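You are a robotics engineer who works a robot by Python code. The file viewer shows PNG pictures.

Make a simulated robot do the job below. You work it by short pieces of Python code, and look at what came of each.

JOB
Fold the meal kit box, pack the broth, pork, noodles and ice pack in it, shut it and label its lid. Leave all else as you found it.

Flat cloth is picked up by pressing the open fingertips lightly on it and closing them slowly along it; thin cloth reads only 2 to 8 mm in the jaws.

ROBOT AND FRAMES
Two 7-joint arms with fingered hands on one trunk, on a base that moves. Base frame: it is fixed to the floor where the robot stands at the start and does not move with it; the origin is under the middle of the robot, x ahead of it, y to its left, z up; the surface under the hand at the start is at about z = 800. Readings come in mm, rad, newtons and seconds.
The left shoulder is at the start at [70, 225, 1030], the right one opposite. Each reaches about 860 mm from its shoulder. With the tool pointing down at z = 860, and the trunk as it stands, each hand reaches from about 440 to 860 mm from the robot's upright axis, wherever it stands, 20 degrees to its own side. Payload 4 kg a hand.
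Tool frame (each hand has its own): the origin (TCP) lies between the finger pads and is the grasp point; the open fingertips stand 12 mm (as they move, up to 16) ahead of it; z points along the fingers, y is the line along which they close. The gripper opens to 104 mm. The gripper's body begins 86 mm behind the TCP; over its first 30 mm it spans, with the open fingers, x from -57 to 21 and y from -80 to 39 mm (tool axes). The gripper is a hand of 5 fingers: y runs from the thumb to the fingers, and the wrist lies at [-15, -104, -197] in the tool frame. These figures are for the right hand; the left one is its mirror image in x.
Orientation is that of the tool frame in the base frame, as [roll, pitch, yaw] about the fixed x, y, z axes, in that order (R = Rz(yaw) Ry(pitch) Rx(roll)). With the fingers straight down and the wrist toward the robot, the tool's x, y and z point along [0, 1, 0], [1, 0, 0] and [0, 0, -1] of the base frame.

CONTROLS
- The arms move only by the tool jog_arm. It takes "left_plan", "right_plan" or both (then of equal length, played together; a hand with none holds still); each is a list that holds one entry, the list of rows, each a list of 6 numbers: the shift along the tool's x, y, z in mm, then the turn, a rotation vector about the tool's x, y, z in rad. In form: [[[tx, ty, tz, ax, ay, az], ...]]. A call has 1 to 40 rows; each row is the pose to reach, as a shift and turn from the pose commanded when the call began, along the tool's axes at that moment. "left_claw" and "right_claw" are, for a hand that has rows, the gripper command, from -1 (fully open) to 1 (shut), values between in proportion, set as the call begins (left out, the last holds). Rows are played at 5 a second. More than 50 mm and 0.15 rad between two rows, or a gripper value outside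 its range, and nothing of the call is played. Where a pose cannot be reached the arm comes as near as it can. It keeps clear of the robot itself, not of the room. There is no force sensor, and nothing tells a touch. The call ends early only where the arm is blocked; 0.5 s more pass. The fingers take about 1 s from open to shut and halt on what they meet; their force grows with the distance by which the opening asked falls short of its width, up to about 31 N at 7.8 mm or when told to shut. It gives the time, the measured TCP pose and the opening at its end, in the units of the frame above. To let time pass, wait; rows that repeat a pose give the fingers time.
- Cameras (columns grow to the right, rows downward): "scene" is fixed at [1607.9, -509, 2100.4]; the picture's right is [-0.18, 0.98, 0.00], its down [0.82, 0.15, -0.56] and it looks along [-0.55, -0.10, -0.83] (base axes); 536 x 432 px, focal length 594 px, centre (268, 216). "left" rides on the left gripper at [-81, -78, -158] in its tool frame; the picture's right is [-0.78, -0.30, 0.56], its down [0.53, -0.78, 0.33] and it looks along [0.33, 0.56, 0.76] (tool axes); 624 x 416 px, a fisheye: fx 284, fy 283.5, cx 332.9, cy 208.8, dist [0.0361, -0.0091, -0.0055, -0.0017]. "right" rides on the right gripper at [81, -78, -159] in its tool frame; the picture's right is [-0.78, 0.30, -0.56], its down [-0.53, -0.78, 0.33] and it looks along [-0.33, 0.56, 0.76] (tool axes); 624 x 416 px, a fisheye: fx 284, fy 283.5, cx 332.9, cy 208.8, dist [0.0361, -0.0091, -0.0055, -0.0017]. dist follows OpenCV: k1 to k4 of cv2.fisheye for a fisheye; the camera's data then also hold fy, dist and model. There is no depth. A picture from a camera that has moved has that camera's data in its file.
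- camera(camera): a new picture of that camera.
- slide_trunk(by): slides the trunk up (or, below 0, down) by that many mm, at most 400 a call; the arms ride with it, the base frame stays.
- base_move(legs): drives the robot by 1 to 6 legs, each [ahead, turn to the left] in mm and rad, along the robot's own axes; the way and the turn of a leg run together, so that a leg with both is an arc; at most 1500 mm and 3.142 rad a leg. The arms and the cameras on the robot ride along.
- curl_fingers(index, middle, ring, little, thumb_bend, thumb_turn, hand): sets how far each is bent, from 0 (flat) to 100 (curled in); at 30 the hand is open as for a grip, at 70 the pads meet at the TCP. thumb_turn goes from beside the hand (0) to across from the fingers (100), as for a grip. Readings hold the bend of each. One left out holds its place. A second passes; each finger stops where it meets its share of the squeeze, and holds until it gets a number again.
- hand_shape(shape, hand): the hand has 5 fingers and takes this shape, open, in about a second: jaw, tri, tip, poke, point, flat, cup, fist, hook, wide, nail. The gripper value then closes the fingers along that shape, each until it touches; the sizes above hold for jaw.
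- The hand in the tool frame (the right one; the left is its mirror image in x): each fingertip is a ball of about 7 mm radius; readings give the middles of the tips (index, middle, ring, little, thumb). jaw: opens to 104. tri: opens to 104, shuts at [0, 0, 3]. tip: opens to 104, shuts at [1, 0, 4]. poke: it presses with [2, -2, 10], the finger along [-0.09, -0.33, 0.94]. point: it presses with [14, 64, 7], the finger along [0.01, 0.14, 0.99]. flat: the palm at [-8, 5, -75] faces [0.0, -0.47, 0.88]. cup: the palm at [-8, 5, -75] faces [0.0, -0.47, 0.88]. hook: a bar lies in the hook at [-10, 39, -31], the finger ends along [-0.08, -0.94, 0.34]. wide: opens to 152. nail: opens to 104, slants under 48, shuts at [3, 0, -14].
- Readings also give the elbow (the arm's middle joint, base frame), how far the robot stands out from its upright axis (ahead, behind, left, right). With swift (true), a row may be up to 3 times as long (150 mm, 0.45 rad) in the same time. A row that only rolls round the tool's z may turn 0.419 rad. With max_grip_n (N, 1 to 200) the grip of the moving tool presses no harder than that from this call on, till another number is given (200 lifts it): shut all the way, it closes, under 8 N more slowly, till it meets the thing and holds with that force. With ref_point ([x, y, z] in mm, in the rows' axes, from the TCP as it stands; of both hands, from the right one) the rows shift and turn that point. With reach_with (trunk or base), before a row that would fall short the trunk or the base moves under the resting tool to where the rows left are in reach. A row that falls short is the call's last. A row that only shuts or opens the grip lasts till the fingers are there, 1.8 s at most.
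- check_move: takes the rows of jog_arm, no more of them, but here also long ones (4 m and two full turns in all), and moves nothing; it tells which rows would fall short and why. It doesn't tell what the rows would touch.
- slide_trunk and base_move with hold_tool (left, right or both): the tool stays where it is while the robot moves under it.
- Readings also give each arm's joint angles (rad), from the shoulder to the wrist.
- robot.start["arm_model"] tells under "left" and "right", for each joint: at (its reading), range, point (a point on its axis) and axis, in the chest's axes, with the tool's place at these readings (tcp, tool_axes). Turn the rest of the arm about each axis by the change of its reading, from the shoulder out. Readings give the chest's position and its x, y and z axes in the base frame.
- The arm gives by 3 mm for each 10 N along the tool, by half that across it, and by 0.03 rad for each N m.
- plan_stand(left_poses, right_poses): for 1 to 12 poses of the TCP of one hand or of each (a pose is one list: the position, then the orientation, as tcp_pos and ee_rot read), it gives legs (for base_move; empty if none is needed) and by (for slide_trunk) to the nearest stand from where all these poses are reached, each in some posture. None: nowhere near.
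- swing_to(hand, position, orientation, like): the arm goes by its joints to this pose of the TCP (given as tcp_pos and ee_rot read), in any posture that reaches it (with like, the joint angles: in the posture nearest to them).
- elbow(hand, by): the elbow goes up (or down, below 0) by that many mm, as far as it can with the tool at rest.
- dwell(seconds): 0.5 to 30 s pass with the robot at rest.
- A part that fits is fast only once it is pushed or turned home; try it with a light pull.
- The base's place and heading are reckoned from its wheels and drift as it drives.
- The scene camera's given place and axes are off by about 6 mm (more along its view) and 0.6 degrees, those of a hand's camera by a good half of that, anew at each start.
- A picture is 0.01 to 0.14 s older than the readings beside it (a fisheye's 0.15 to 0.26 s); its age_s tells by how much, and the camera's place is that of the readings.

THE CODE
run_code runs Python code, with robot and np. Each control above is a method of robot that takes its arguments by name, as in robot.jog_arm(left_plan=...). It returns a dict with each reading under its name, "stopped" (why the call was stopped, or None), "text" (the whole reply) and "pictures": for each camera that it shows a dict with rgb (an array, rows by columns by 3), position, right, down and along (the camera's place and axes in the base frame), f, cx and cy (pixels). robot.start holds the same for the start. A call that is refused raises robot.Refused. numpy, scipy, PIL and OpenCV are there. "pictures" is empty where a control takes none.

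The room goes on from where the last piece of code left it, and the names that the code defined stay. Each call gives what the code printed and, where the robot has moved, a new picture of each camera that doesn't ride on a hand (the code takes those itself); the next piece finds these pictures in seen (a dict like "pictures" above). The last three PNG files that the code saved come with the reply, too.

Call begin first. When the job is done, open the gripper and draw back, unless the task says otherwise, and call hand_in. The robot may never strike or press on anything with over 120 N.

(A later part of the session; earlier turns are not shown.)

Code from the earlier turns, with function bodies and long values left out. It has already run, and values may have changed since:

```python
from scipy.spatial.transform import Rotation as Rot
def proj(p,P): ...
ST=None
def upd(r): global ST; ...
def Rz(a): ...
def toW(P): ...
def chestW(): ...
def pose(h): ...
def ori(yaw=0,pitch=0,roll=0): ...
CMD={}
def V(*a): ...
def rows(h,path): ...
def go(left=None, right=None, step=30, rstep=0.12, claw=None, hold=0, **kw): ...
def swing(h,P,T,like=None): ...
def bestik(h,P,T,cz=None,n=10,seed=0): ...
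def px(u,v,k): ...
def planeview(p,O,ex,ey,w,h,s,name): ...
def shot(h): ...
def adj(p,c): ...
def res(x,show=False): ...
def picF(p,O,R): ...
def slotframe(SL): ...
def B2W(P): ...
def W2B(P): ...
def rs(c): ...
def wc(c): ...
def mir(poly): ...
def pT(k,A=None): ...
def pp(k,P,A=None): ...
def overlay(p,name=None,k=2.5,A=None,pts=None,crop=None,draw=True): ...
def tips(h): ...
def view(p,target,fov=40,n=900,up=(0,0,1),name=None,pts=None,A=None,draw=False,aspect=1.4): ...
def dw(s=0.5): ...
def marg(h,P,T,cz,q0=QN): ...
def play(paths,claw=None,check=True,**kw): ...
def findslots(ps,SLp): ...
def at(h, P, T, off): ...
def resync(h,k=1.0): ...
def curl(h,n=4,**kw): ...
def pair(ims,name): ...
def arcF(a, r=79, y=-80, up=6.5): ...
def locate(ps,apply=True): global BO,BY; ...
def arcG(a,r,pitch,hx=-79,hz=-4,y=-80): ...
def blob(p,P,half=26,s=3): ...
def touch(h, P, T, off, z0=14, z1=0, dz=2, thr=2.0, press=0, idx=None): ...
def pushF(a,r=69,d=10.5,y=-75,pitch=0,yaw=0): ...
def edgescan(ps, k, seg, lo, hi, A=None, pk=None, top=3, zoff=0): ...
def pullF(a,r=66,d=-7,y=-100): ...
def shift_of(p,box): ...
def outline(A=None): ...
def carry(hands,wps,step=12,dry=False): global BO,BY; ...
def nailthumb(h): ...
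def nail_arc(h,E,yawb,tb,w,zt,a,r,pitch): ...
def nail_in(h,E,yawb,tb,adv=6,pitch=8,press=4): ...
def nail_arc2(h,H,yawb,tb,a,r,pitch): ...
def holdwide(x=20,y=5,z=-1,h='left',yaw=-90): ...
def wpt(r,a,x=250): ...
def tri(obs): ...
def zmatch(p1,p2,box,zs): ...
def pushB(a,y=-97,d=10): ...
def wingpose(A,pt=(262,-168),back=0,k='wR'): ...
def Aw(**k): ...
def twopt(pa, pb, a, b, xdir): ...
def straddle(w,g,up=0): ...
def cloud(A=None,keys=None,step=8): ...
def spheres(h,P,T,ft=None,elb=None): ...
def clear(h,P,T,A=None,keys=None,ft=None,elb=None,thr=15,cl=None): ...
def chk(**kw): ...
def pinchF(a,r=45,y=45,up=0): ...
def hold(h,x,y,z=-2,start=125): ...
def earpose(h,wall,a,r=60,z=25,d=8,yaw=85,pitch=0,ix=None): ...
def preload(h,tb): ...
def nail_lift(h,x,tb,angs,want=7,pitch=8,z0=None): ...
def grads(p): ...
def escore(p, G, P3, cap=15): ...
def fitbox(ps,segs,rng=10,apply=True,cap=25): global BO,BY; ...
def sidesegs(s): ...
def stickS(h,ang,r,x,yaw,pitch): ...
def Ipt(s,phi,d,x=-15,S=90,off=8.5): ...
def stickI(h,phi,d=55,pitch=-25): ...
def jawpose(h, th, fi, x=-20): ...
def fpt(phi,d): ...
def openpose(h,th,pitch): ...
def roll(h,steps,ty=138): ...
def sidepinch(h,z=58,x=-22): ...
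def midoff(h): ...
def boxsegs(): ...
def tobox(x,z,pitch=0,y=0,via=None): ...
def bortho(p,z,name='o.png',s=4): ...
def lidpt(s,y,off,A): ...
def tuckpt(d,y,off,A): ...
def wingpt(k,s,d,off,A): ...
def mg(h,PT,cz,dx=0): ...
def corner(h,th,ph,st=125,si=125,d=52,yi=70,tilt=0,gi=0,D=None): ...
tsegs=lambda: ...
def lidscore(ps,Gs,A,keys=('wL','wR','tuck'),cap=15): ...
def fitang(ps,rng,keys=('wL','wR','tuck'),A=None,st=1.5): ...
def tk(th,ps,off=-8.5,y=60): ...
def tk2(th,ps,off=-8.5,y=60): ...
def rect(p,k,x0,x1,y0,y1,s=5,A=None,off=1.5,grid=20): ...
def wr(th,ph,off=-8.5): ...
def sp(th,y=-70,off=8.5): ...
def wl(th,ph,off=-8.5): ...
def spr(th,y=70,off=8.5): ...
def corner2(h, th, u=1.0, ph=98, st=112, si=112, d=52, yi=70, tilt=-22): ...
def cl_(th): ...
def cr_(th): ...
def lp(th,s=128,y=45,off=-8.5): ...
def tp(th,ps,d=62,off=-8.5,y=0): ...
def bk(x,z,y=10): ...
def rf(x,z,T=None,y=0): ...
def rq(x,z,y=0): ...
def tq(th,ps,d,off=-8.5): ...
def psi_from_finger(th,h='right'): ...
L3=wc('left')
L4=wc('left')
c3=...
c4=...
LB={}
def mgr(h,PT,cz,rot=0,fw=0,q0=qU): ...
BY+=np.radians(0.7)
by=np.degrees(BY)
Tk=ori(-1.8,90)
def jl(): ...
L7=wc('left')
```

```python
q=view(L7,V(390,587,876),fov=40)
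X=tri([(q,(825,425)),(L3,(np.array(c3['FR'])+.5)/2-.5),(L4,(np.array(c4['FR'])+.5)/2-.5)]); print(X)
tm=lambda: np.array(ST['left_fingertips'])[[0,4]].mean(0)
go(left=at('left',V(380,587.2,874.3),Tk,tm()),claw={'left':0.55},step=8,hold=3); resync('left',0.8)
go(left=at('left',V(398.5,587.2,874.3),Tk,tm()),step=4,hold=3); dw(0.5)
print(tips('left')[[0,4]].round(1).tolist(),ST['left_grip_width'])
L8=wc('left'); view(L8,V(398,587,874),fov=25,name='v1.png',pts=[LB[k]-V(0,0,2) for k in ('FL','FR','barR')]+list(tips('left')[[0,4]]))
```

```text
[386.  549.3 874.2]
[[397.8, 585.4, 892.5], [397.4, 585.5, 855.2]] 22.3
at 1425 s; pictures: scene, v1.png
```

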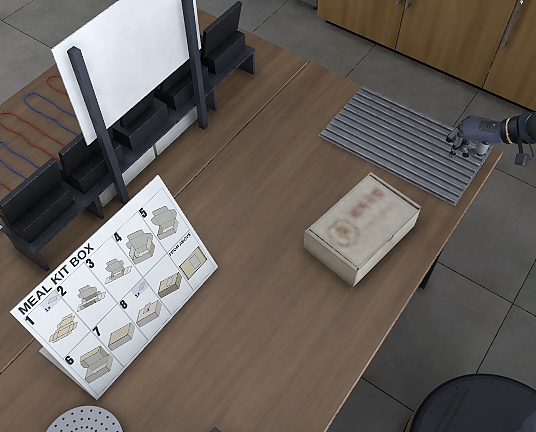

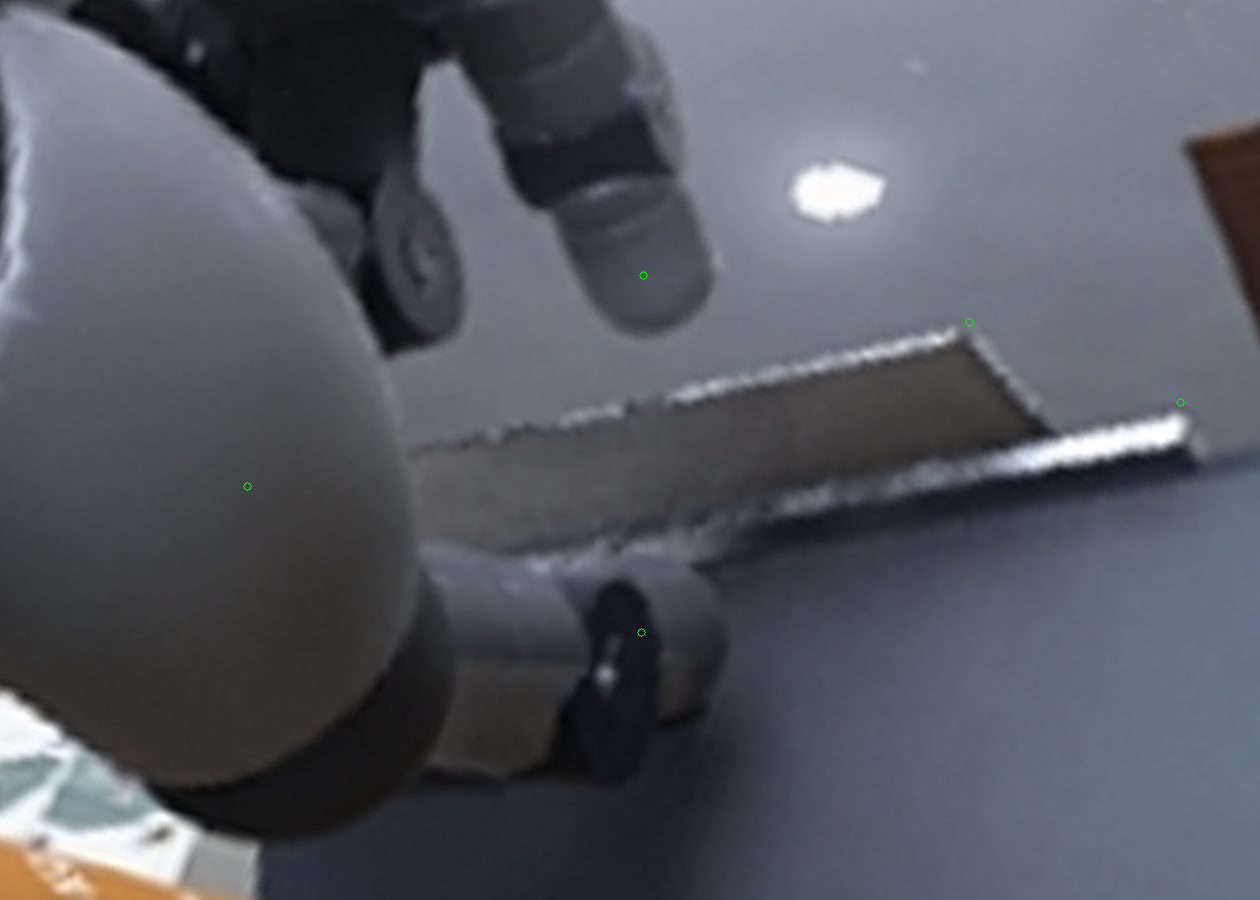

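```python
P,T=CMD['left']; go(left=(P+V(1.5,1.5,0),T),hold=2)
go(left=CMD['left'],claw={'left':1},hold=8,max_grip_n=15)
print(tips('left')[[0,4]].round(1).tolist(),ST['left_grip_width'],ST['left_bend'],ST['left_fingertips'])
Lg=wc('left'); Pg,Tgk=pose('left'); view(Lg,V(398,587,874),fov=30,name='v1.png')
P,T=CMD['left']; go(left=(P+V(0,0,10),T),step=2,hold=2); dw(0.5)
print(tips('left')[[0,4]].round(1).tolist(),ST['left_grip_width'],(pose('left')[0]-CMD['left'][0]).round(1))
L9=wc('left'); view(L9,V(410,580,874),fov=35,name='v2.png',pts=[LB[k]-V(0,0,2) for k in ('FL','FR','barR','RR')])
```

```text
[[400.0, 585.9, 880.3], [398.7, 587.9, 870.6]] 0.2 [70.0, 100.0, 100.0, 100.0, 71.0, 100.0] [[-2.0, 3.3, 4.0], [9.2, -3.5, -58.4], [25.2, -4.9, -64.4], [37.1, -5.4, -70.3], [-0.1, -6.4, 2.7]]
[[398.4, 584.9, 887.0], [397.1, 588.6, 877.3]] 0.2 [-0.8 -0.8 -1.9]
at 1430 s; pictures: scene, v1.png, v2.png
```

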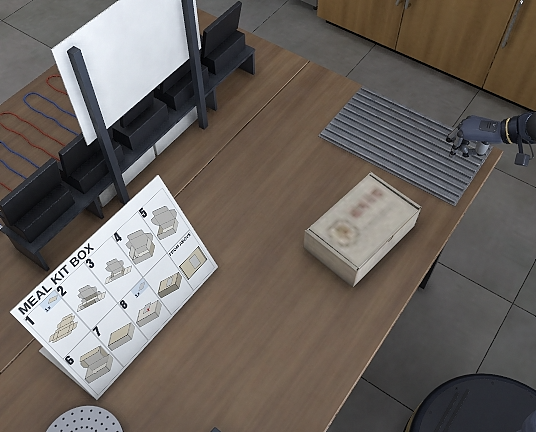

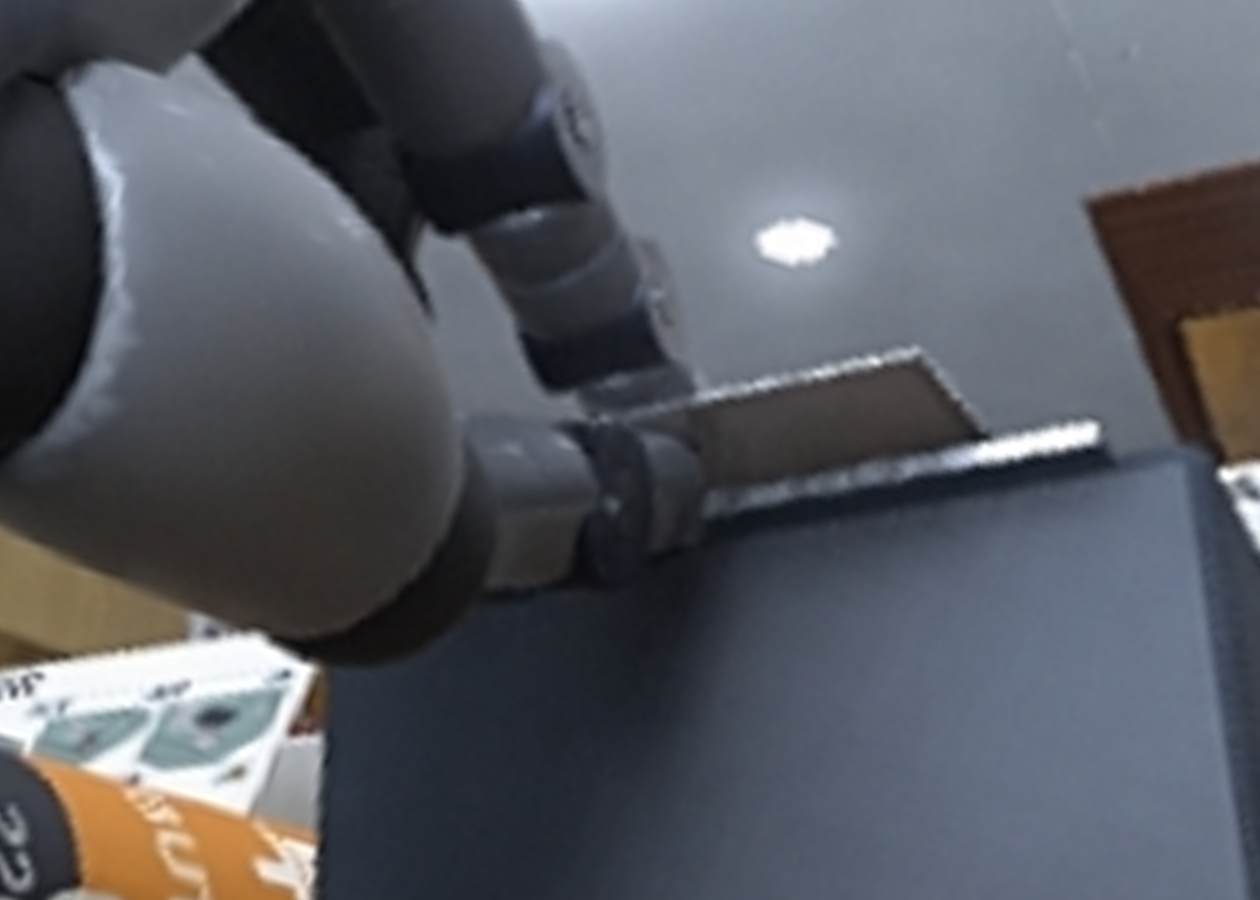

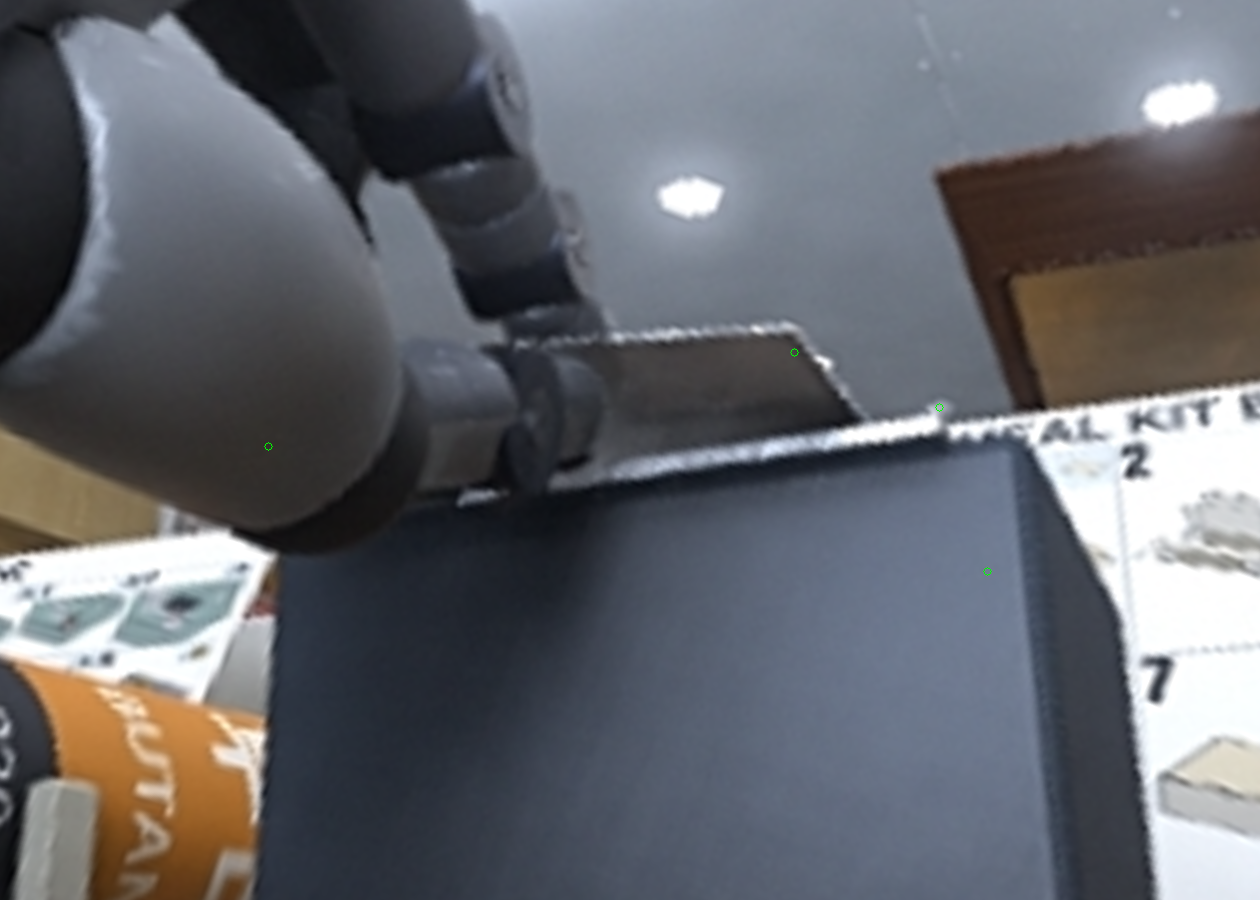

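```python
P,T=CMD['left']; go(left=(P+V(0,0,20),T),step=2.5,hold=2); dw(0.5)
print(tips('left')[[0,4]].round(1).tolist(),ST['left_grip_width'],(pose('left')[0]-CMD['left'][0]).round(1),ST['left_fingertips'])
L9=wc('left'); view(L9,V(420,580,885),fov=40,name='v1.png',pts=[LB[k]-V(0,0,2) for k in ('FL','FR','barR','RR')])
P,T=CMD['left']; go(left=(P+V(0,0,25),T),step=3,hold=2); dw(0.5)
print(tips('left')[[0,4]].round(1).tolist(),ST['left_grip_width'],(pose('left')[0]-CMD['left'][0]).round(1),ST['left_fingertips'])
L10=wc('left'); view(L10,V(420,580,900),fov=40,name='v2.png',pts=[LB[k]-V(0,0,2) for k in ('FL','FR','barR','RR')])
```

```text
[[398.2, 586.0, 907.5], [398.0, 589.3, 898.0]] 0.2 [-1.   0.4 -1.4] [[-3.1, 3.3, 3.3], [8.6, -2.2, -58.9], [25.2, -3.9, -65.2], [37.0, -4.8, -71.2], [0.2, -6.2, 3.1]]
[[401.6, 586.4, 932.3], [398.8, 587.7, 922.6]] 0.2 [ 1.  -0.  -1.2] [[-2.2, 2.9, 4.7], [8.6, -2.2, -58.9], [25.2, -3.9, -65.2], [37.0, -4.8, -71.2], [-1.0, -6.8, 1.9]]
at 1436 s; pictures: scene, v1.png, v2.png
```

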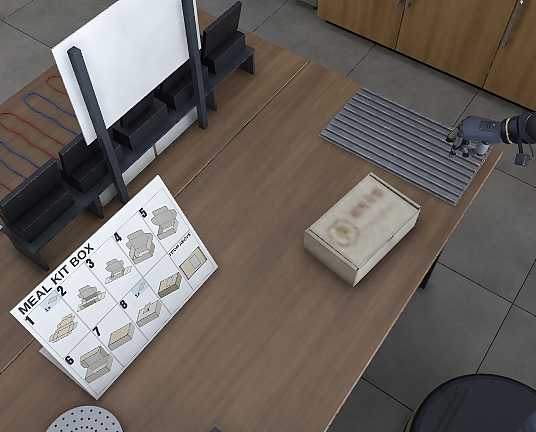

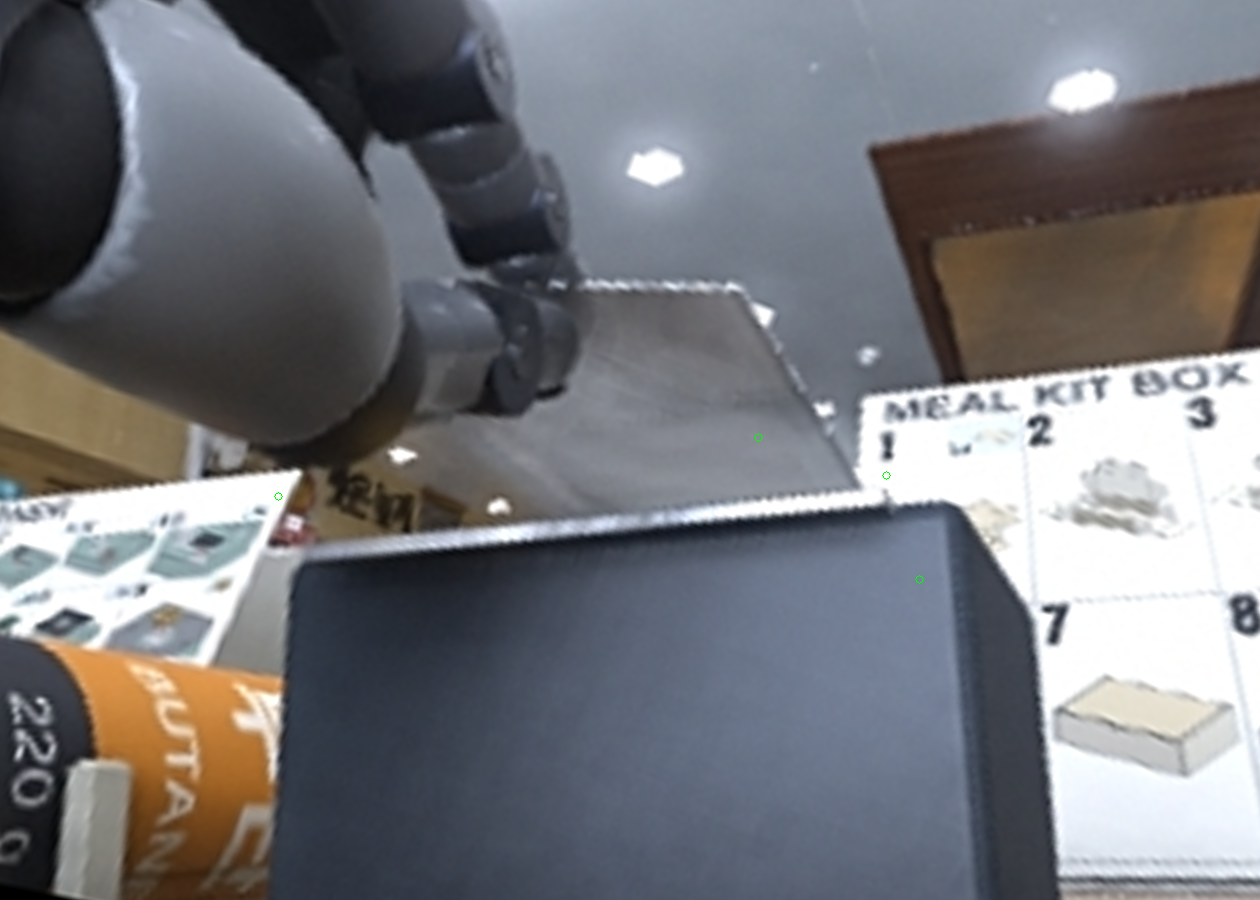

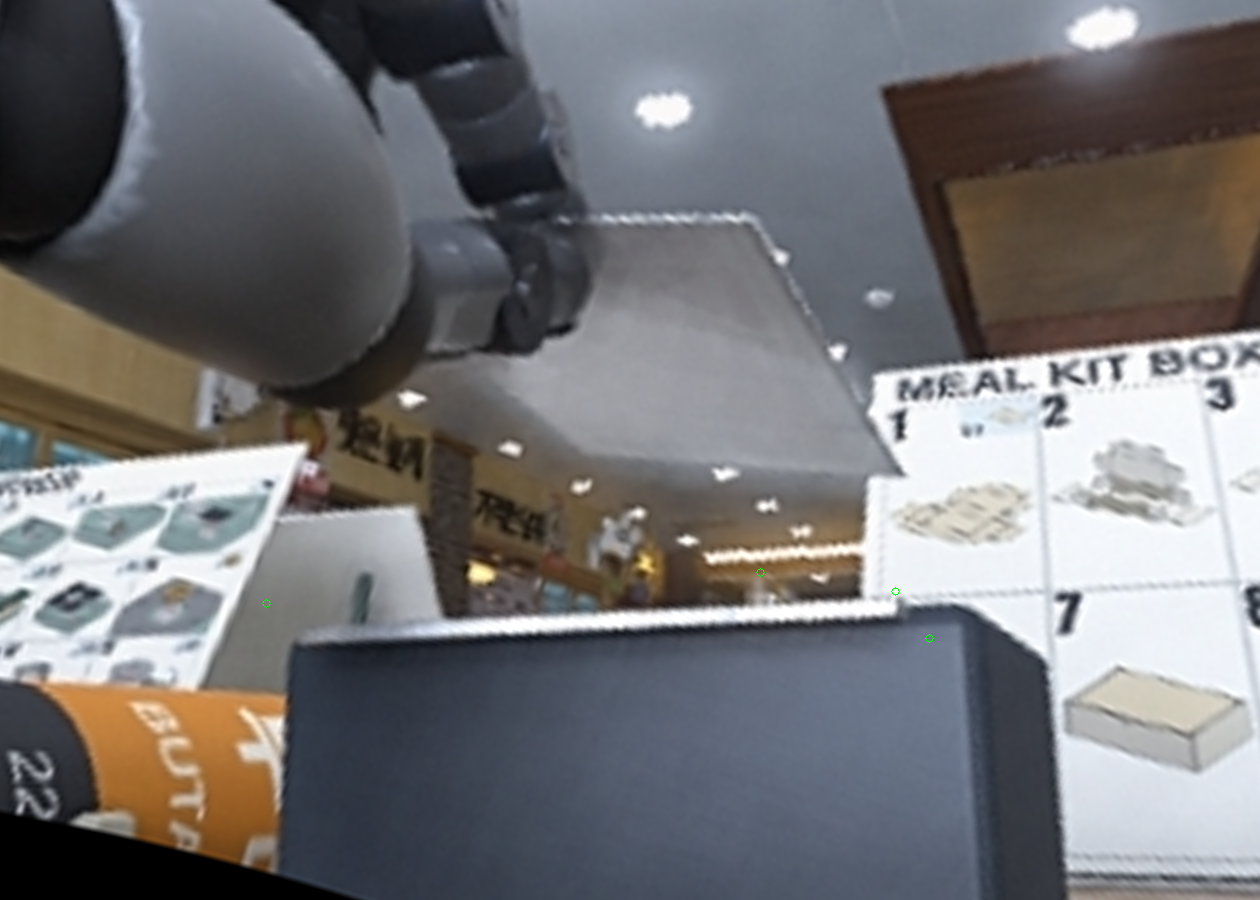

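```python
for P,T in ((V(395,587,985),Tk),(V(440,510,995),ori(-2,80)),(V(480,430,1000),ori(-2,68)),(V(500,300,1000),ori(-6,62)),(V(500,150,1000),ori(-8,62))):
    t=chk(left=(P,T))
    if 'every' not in t: print(t); break
    go(left=(P,T),step=15,rstep=0.06); jl()
dw(0.5); L=wc('left'); R=wc('right'); S=wc('scene')
view(L,pose('left')[0]+pose('left')[1]@V(0,0,45),fov=45,name='v1.png'); overlay(R,'r.png',2,draw=False); print(ST['left_fingertips'])
```

```text
[0.08, 0.31, 1.01, 1.37, 2.33, -1.1, -1.8] [ 37. 341. 866.]
left err [-2.6 -3.  -1.1] 0.003
[0.0, 0.23, 0.82, 1.7, 2.12, -0.78, -1.63] [ 16. 313. 854.]
left err [-1.7 -3.2 -1.1] 0.005
[-0.15, 0.42, 0.48, 1.94, 1.69, -0.31, -1.12] [-21. 365. 876.]
left err [-1.9 -1.5 -2.4] 0.005
[-0.04, 0.21, 0.27, 2.13, 0.81, -0.45, -0.47] [  9. 298. 853.]
[-0.04, -0.03, -0.08, 2.19, 0.15, -0.44, -0.17] [ 10. 215. 840.]
[[-2.2, 2.9, 4.7], [8.6, -2.2, -58.9], [25.2, -3.9, -65.2], [37.0, -4.8, -71.2], [-1.0, -6.8, 1.9]]
at 1445 s; pictures: scene, v1.png, r.png
```

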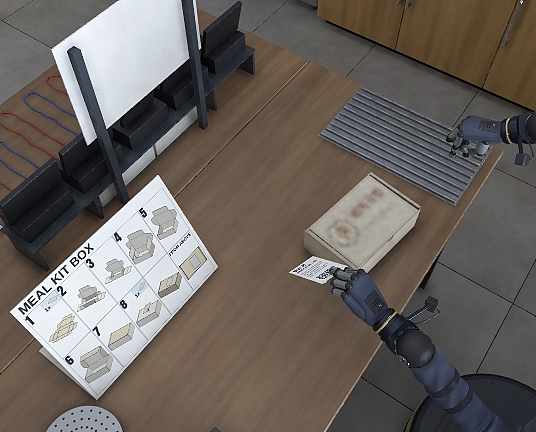

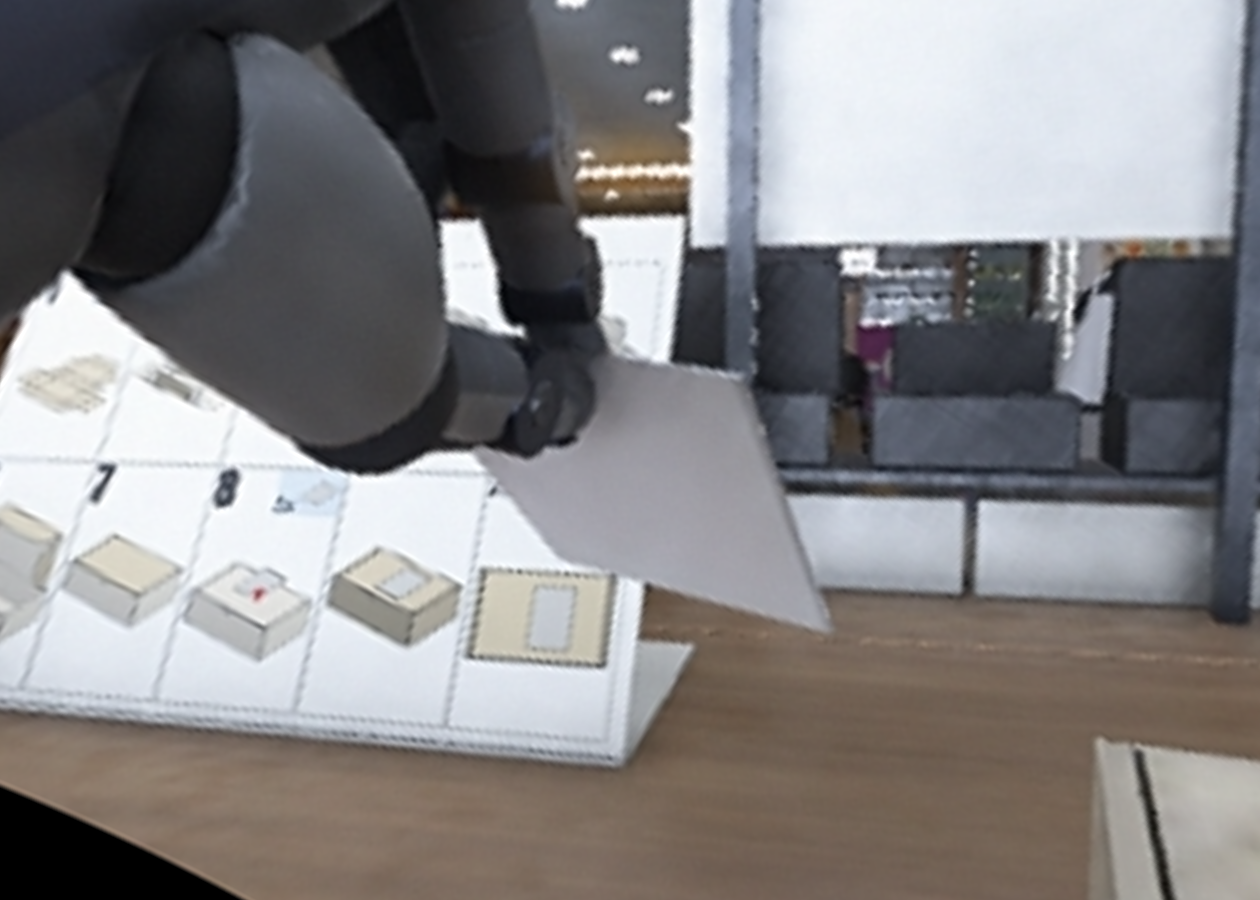

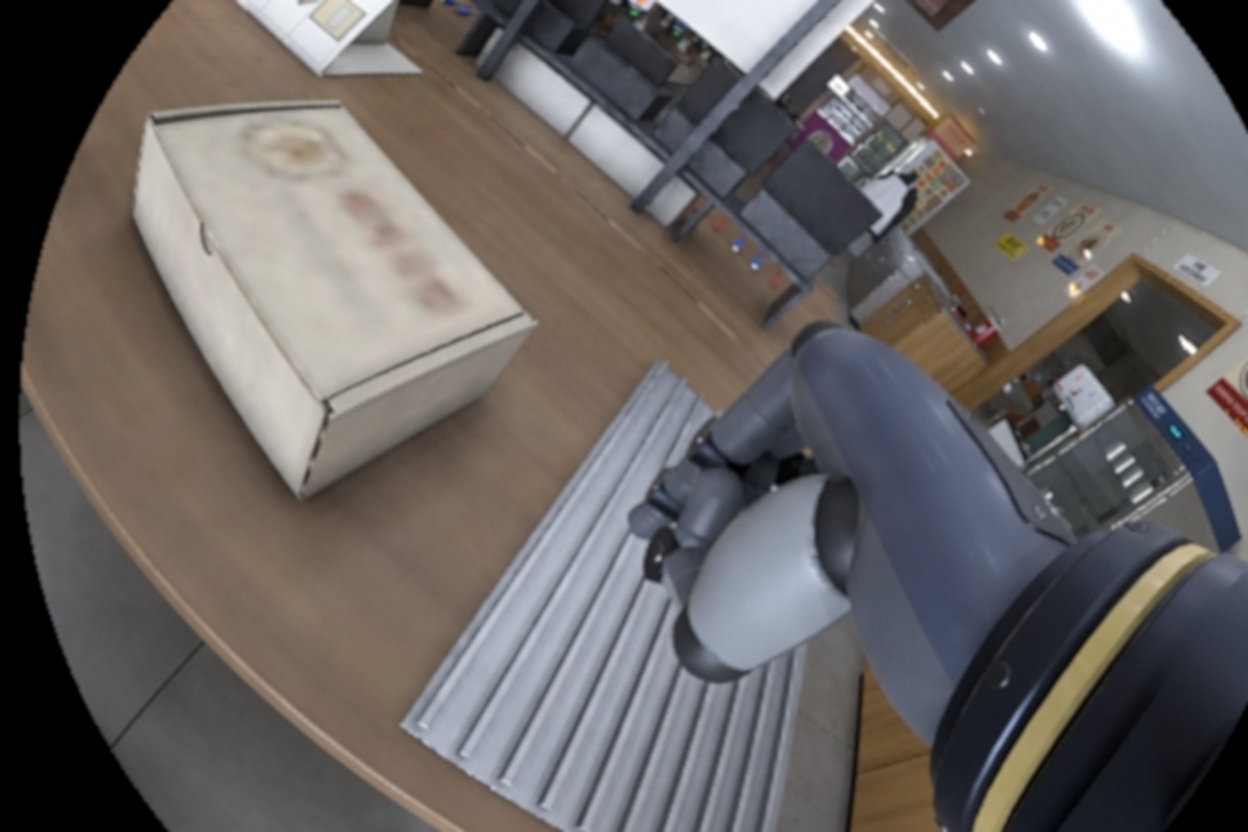

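```python
upd(robot.elbow(hand='left',by=70)); jl(); print(pose('left')[0]-CMD['left'][0])
Tn=ori(by,66); 
print(chk(left=(B2W([-38,-19,180]),Tn)))
go(left=[(V(500,20,995),ori(-8,64)),(B2W([-38,-19,180]),Tn)],step=15,rstep=0.06); jl()
go(right=[(V(520,-330,1020),ori(30,10)),(V(600,-290,1010),ori(45,10))],step=25,hold=1)
dw(0.5); L=wc('left'); R=wc('right'); S=wc('scene'); P,T=pose('left')
qL=view(L,P+T@V(0,0,45),fov=40,name='v1.png'); qR=view(R,P+T@V(0,0,45),fov=40,name='v2.png'); overlay(S,'s.png',6,crop=(290,150,460,310),draw=False); print(ST['left_fingertips'])
```

```text
[0.21, 0.65, -0.6, 2.19, -0.74, -0.72, 1.25] [ 74. 413. 916.]
[-1.9 -0.7 -1.3]
every row is in reach
left err [-1.5 -2.  -3.2] 0.005
[0.38, -0.03, -0.97, 1.71, -1.25, -0.89, 1.27] [138. 198. 873.]
[[-2.2, 2.9, 4.7], [8.6, -2.2, -58.9], [25.2, -3.9, -65.2], [37.0, -4.8, -71.2], [-1.0, -6.8, 1.9]]
at 1454 s; pictures: scene, v1.png, v2.png, s.png
```

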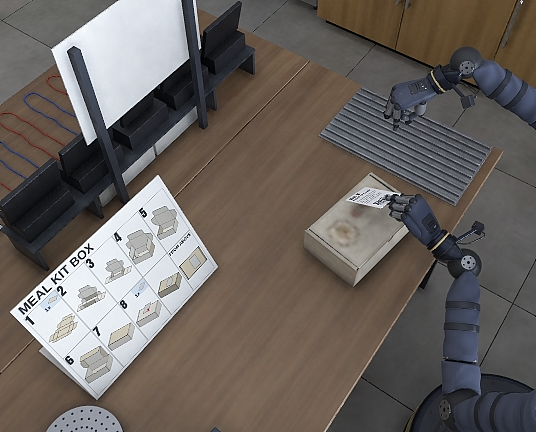

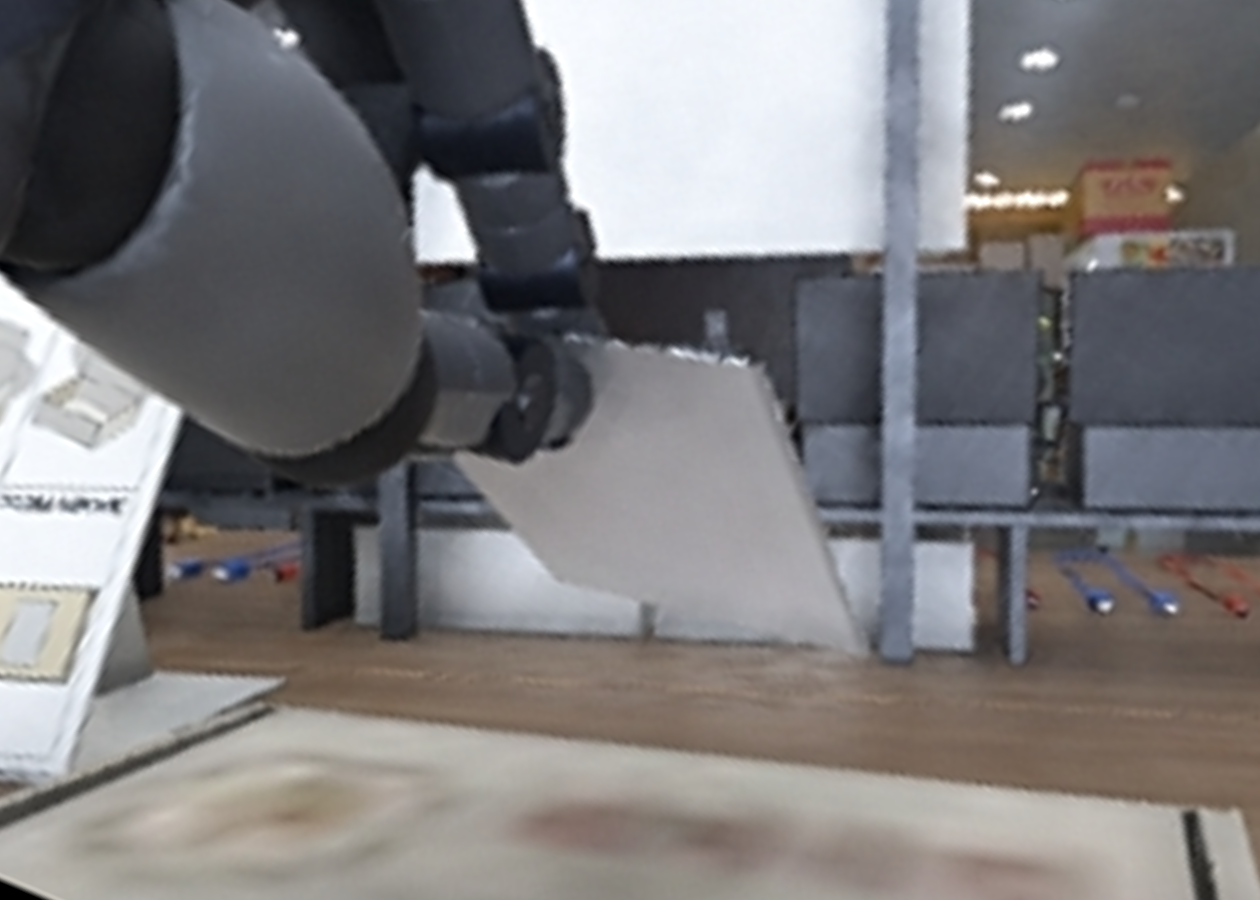

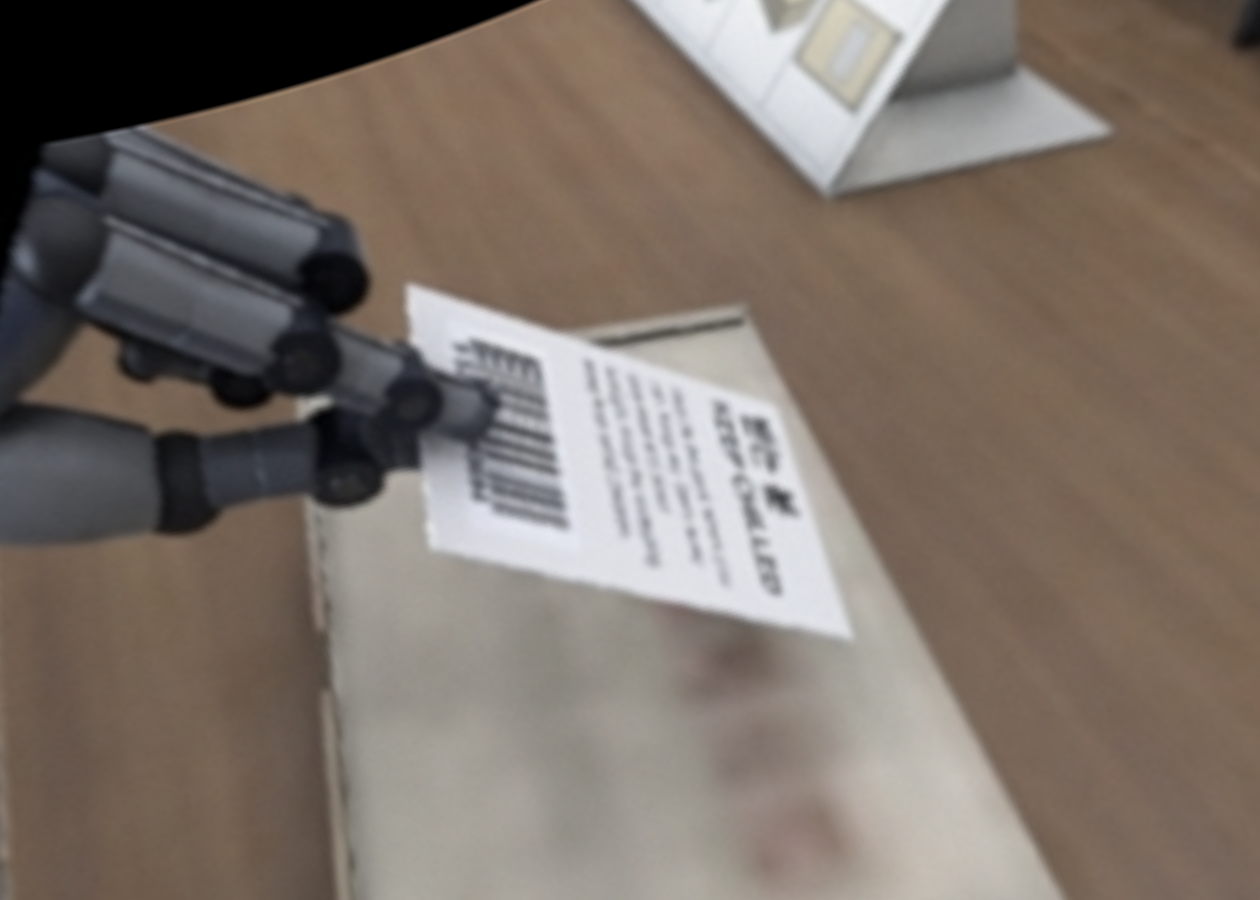

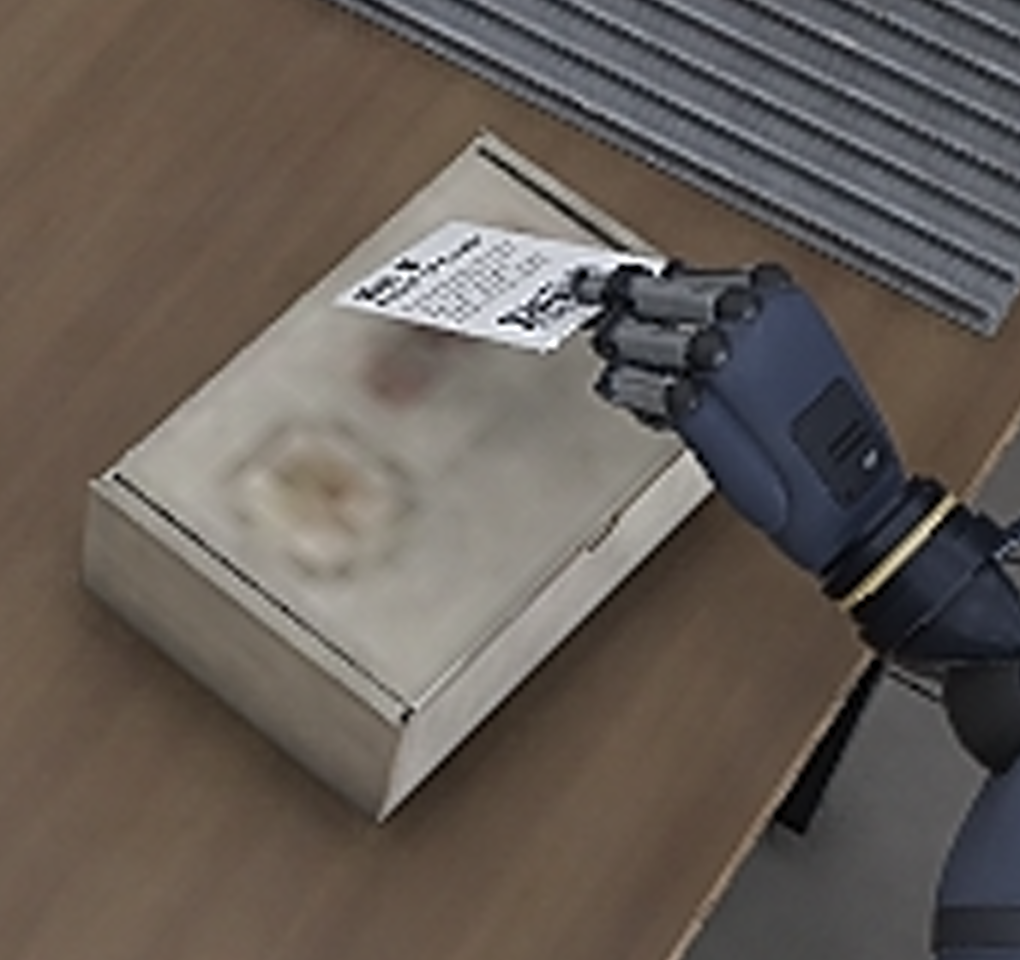

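```python
from scipy.optimize import least_squares
LC={'FL':V(-57.4,38.1,0),'FR':V(-57.4,-38.1,0),'RL':V(57.4,38.1,0),'RR':V(57.4,-38.1,0)}
def fitlabel(obs,x0,w=None):
    def res(v):
        Rm=Rot.from_rotvec(v[3:]).as_matrix(); o=[]
        for q,c in obs:
            for k,uv in c.items():
                X=v[:3]+Rm@LC[k]; d=np.linalg.norm(X-np.array(q['position'])); o+=list((proj(q,[X])[0]-np.array(uv))*d/q['f'])
        return np.array(o)
    r=least_squares(res,x0); print('rms mm',np.sqrt(np.mean(r.fun**2)).round(2)); return r.x[:3],Rot.from_rotvec(r.x[3:]).as_matrix()
oL={'FR':(762,368),'RR':(868,657),'RL':(558,580)}; oR={'FL':(407,284),'RL':(778,406),'RR':(853,640),'FR':(433,548)}
x0=np.r_[P+T@V(0,0,45),0.2,0.5,-0.1]
def showlab(c,Rm):
    Rb=Rz(-BY)@Rm; print('centre',W2B(c).round(1),'zyx',Rot.from_matrix(Rb).as_euler('ZYX',degrees=True).round(1),{k:W2B(c+Rm@v).round(1).tolist() for k,v in LC.items()})
c,Rm=fitlabel([(qR,oR)],x0); showlab(c,Rm)
c,Rm=fitlabel([(qL,oL),(qR,oR)],x0); showlab(c,Rm)
lc,lR=T.T@(c-P),T.T@Rm; print(lc.round(1),lR.round(3)); print('pinch in label frame',Rm.T@(tips('left')[[0,4]].mean(0)-c))
def labpose(al,dz=0,dx=0,dy=0,yaw=0):
    Rw=Rz(BY+np.radians(yaw))@Rot.from_euler('y',al,degrees=True).as_matrix()
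    cw=B2W([58.2+dx,-19+dy,82+dz])-Rw@V(57.4,0,0); Tw_=Rw@lR.T
    return (cw-Tw_@lc,Tw_)
for al in (20,24,28,32,36):
    PT=labpose(al); print(al,W2B(PT[0]).round(),clear('left',*PT,keys=['lid','F'],thr=25),mg('left',PT,ST['chest position'][2]),chk(left=PT)[:120],(PT[0]+PT[1]@V(15,-104,-197)).round(),(PT[0]+PT[1]@V(-84,-84,-168)).round())
```

```text
rms mm 0.21
centre [  3.2 -20.9 153.3] zyx [ 1.7 31.7 10.9] {'FL': [-43.0, 15.2, 189.5], 'FR': [-48.4, -59.8, 177.3], 'RL': [54.7, 18.0, 129.3], 'RR': [49.3, -57.0, 117.0]}
rms mm 1.21
centre [  3.8 -19.9 150.4] zyx [ 1.8 31.9 11.3] {'FL': [-42.1, 16.1, 187.1], 'FR': [-47.7, -58.8, 174.4], 'RL': [55.3, 19.1, 126.3], 'RR': [49.7, -55.8, 113.7]}
[ 1.4 -6.8 50.4] [[ 0.   1.  -0.2]
 [-0.1  0.2  1. ]
 [ 1.  -0.   0.1]]
pinch in label frame [-47.4  -1.7  -1.4]
20 [-44. -19. 119.] {('f4', 'lid'): 18, ('f4', 'F'): 13} 0.44 every row is in reach [288. -75. 861.] [ 311. -173.  892.]
24 [-41. -19. 126.] {('f4', 'F'): 23} 0.46 every row is in reach [287. -75. 884.] [ 312. -173.  912.]
28 [-37. -19. 133.] {} 0.47 every row is in reach [288. -75. 906.] [ 315. -173.  931.]
32 [-34. -19. 139.] {} 0.47 every row is in reach [290. -75. 928.] [ 319. -174.  950.]
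36 [-29. -19. 145.] {} 0.47 every row is in reach [294. -76. 950.] [ 324. -174.  969.]
at 1454 s; pictures: scene
```

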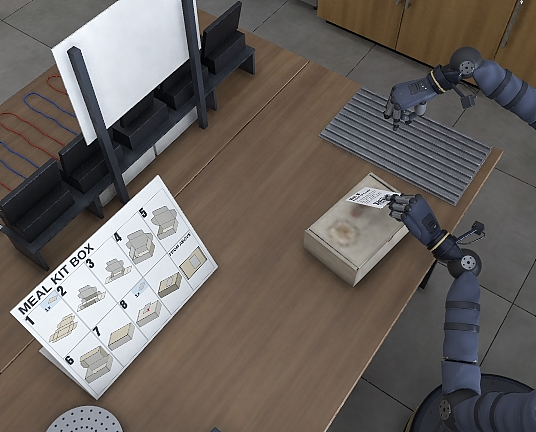

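```python
go(left=[labpose(28,30),labpose(25,8)],step=8,rstep=0.05,hold=2); resync('left',0.8); go(left=labpose(25,8),hold=2); jl()
go(right=(V(610,-270,960),ori(50,15)),step=20,hold=1)
dw(0.5); L=wc('left'); R=wc('right'); P,T=pose('left')
c,Rm=P+T@lc,T@lR; showlab(c,Rm); pts=[c+Rm@v for v in LC.values()]+[B2W([sx*57.4+.8,-19+sy*38.1,82]) for sx in (-1,1) for sy in (-1,1)]
qL=view(L,P+T@V(0,-15,45),fov=40,name='v1.png',pts=pts); qR=view(R,P+T@V(0,-15,30),fov=50,name='v2.png',pts=pts,draw=True); print(ST['left_fingertips'])
```

```text
left err [-1.1 -2.  -4.5] 0.008
[0.44, 0.0, -1.14, 1.5, -1.5, -1.11, 1.79] [153. 205. 875.]
centre [  5.4 -19.4 115.3] zyx [ 0.1 24.8  0.1] {'FL': [-46.7, 18.7, 139.4], 'FR': [-46.7, -57.5, 139.3], 'RL': [57.5, 18.8, 91.3], 'RR': [57.6, -57.4, 91.1]}
[[-2.2, 2.9, 4.7], [8.6, -2.2, -58.9], [25.2, -3.9, -65.2], [37.0, -4.8, -71.2], [0.4, -5.5, 1.8]]
at 1458 s; pictures: scene, v1.png, v2.png
```

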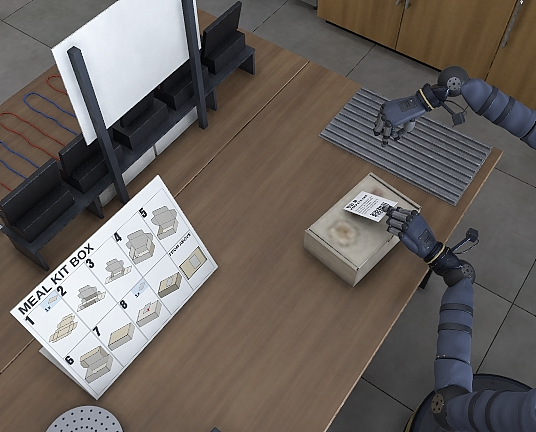

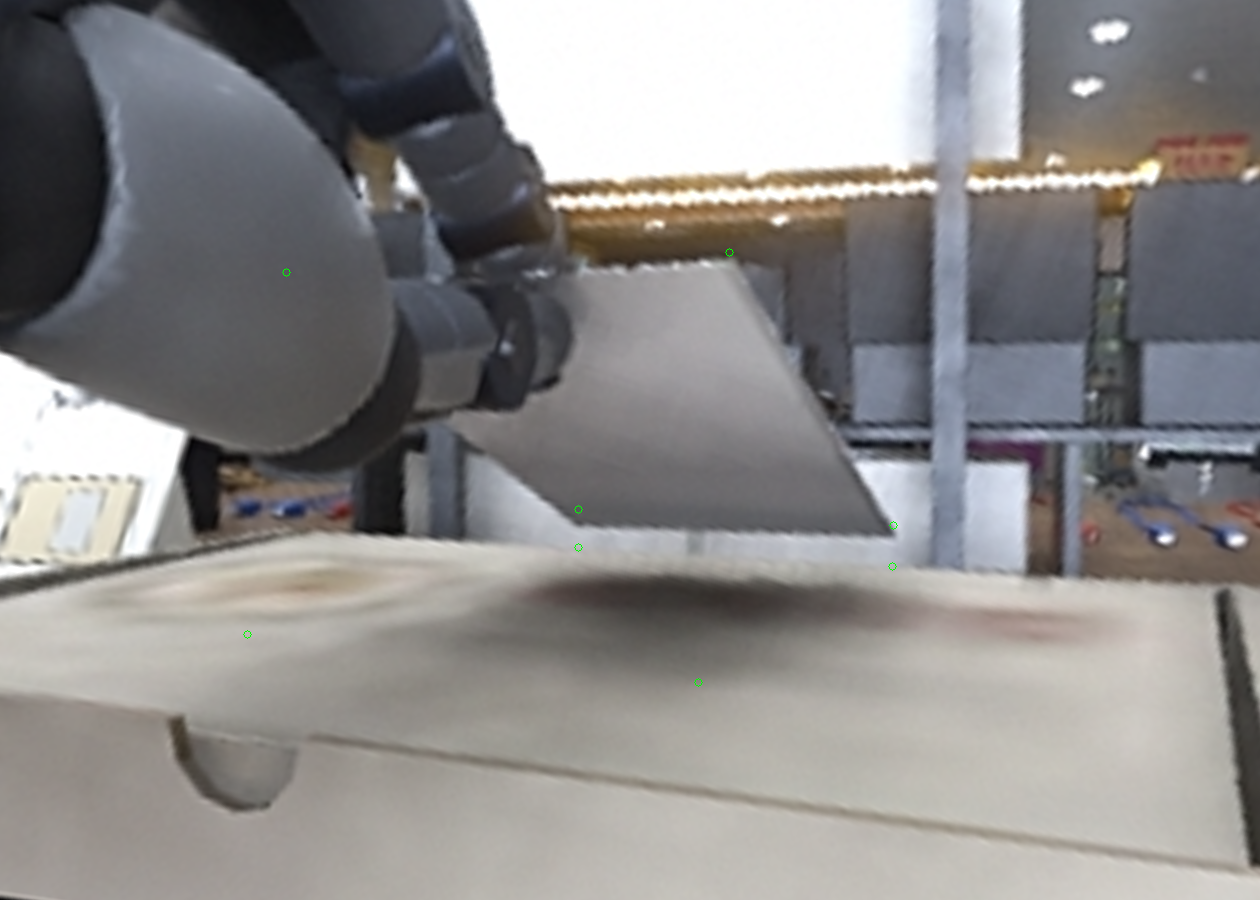

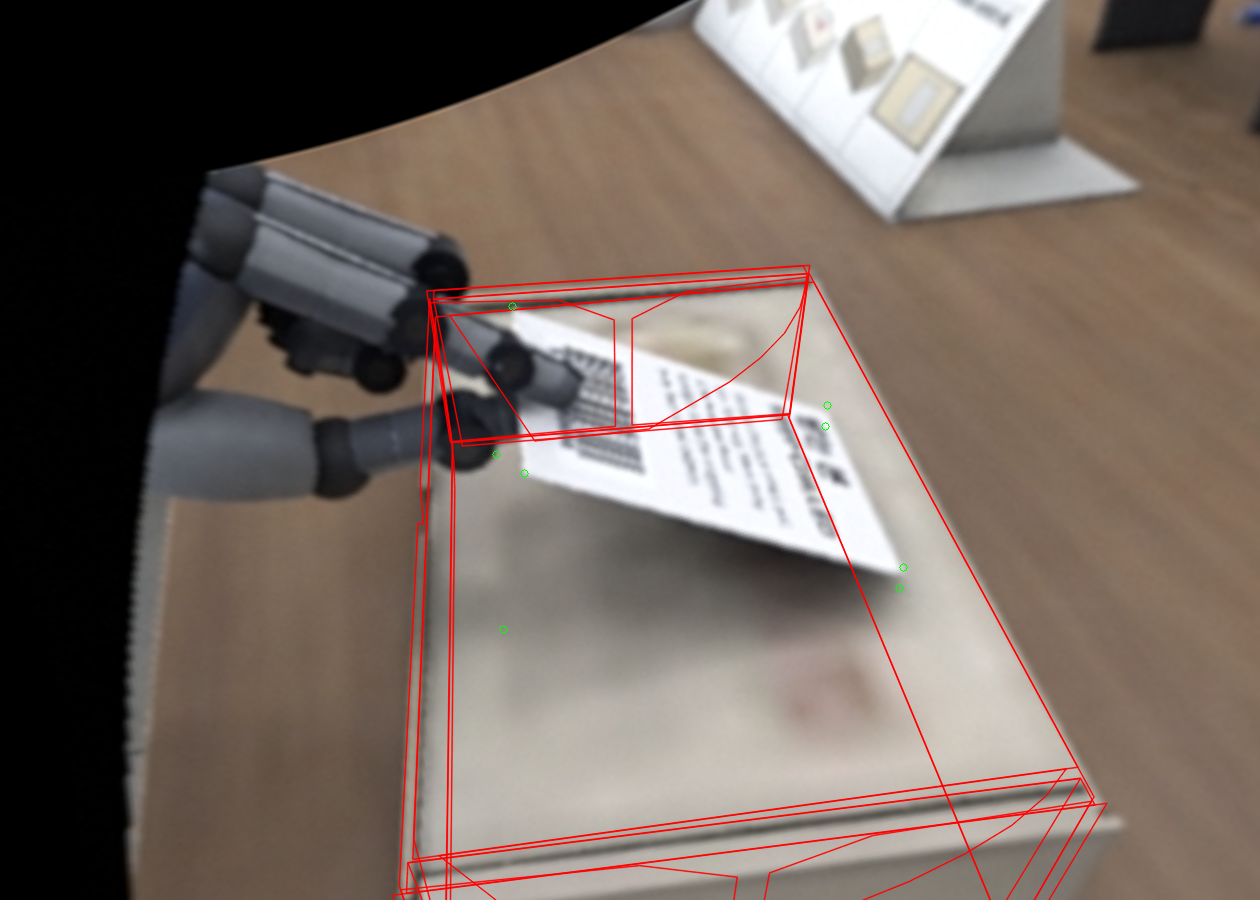

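```python
go(left=[labpose(22,7,dy=-0.5),labpose(21,2.5,dy=-0.5)],step=2.5,rstep=0.03,hold=3)
dw(0.5); L=wc('left'); R=wc('right'); P,T=pose('left')
c,Rm=P+T@lc,T@lR; showlab(c,Rm); pts=[c+Rm@v for v in LC.values()]+[B2W([sx*57.4+.8,-19+sy*38.1,82]) for sx in (-1,1) for sy in (-1,1)]
qL=view(L,P+T@V(0,-15,45),fov=40,name='v1.png',pts=pts); qR=view(R,P+T@V(0,-15,30),fov=50,name='v2.png',pts=pts); print(ST['left_fingertips'])
```

```text
centre [  2.2 -18.6 106.1] zyx [-0.1 20.9  0.1] {'FL': [-51.4, 19.6, 126.7], 'FR': [-51.5, -56.6, 126.6], 'RL': [55.8, 19.5, 85.7], 'RR': [55.7, -56.7, 85.5]}
[[-2.2, 2.9, 4.7], [8.6, -2.2, -58.9], [25.2, -3.9, -65.2], [37.0, -4.8, -71.2], [0.4, -5.5, 1.8]]
at 1461 s; pictures: scene, v1.png, v2.png
```

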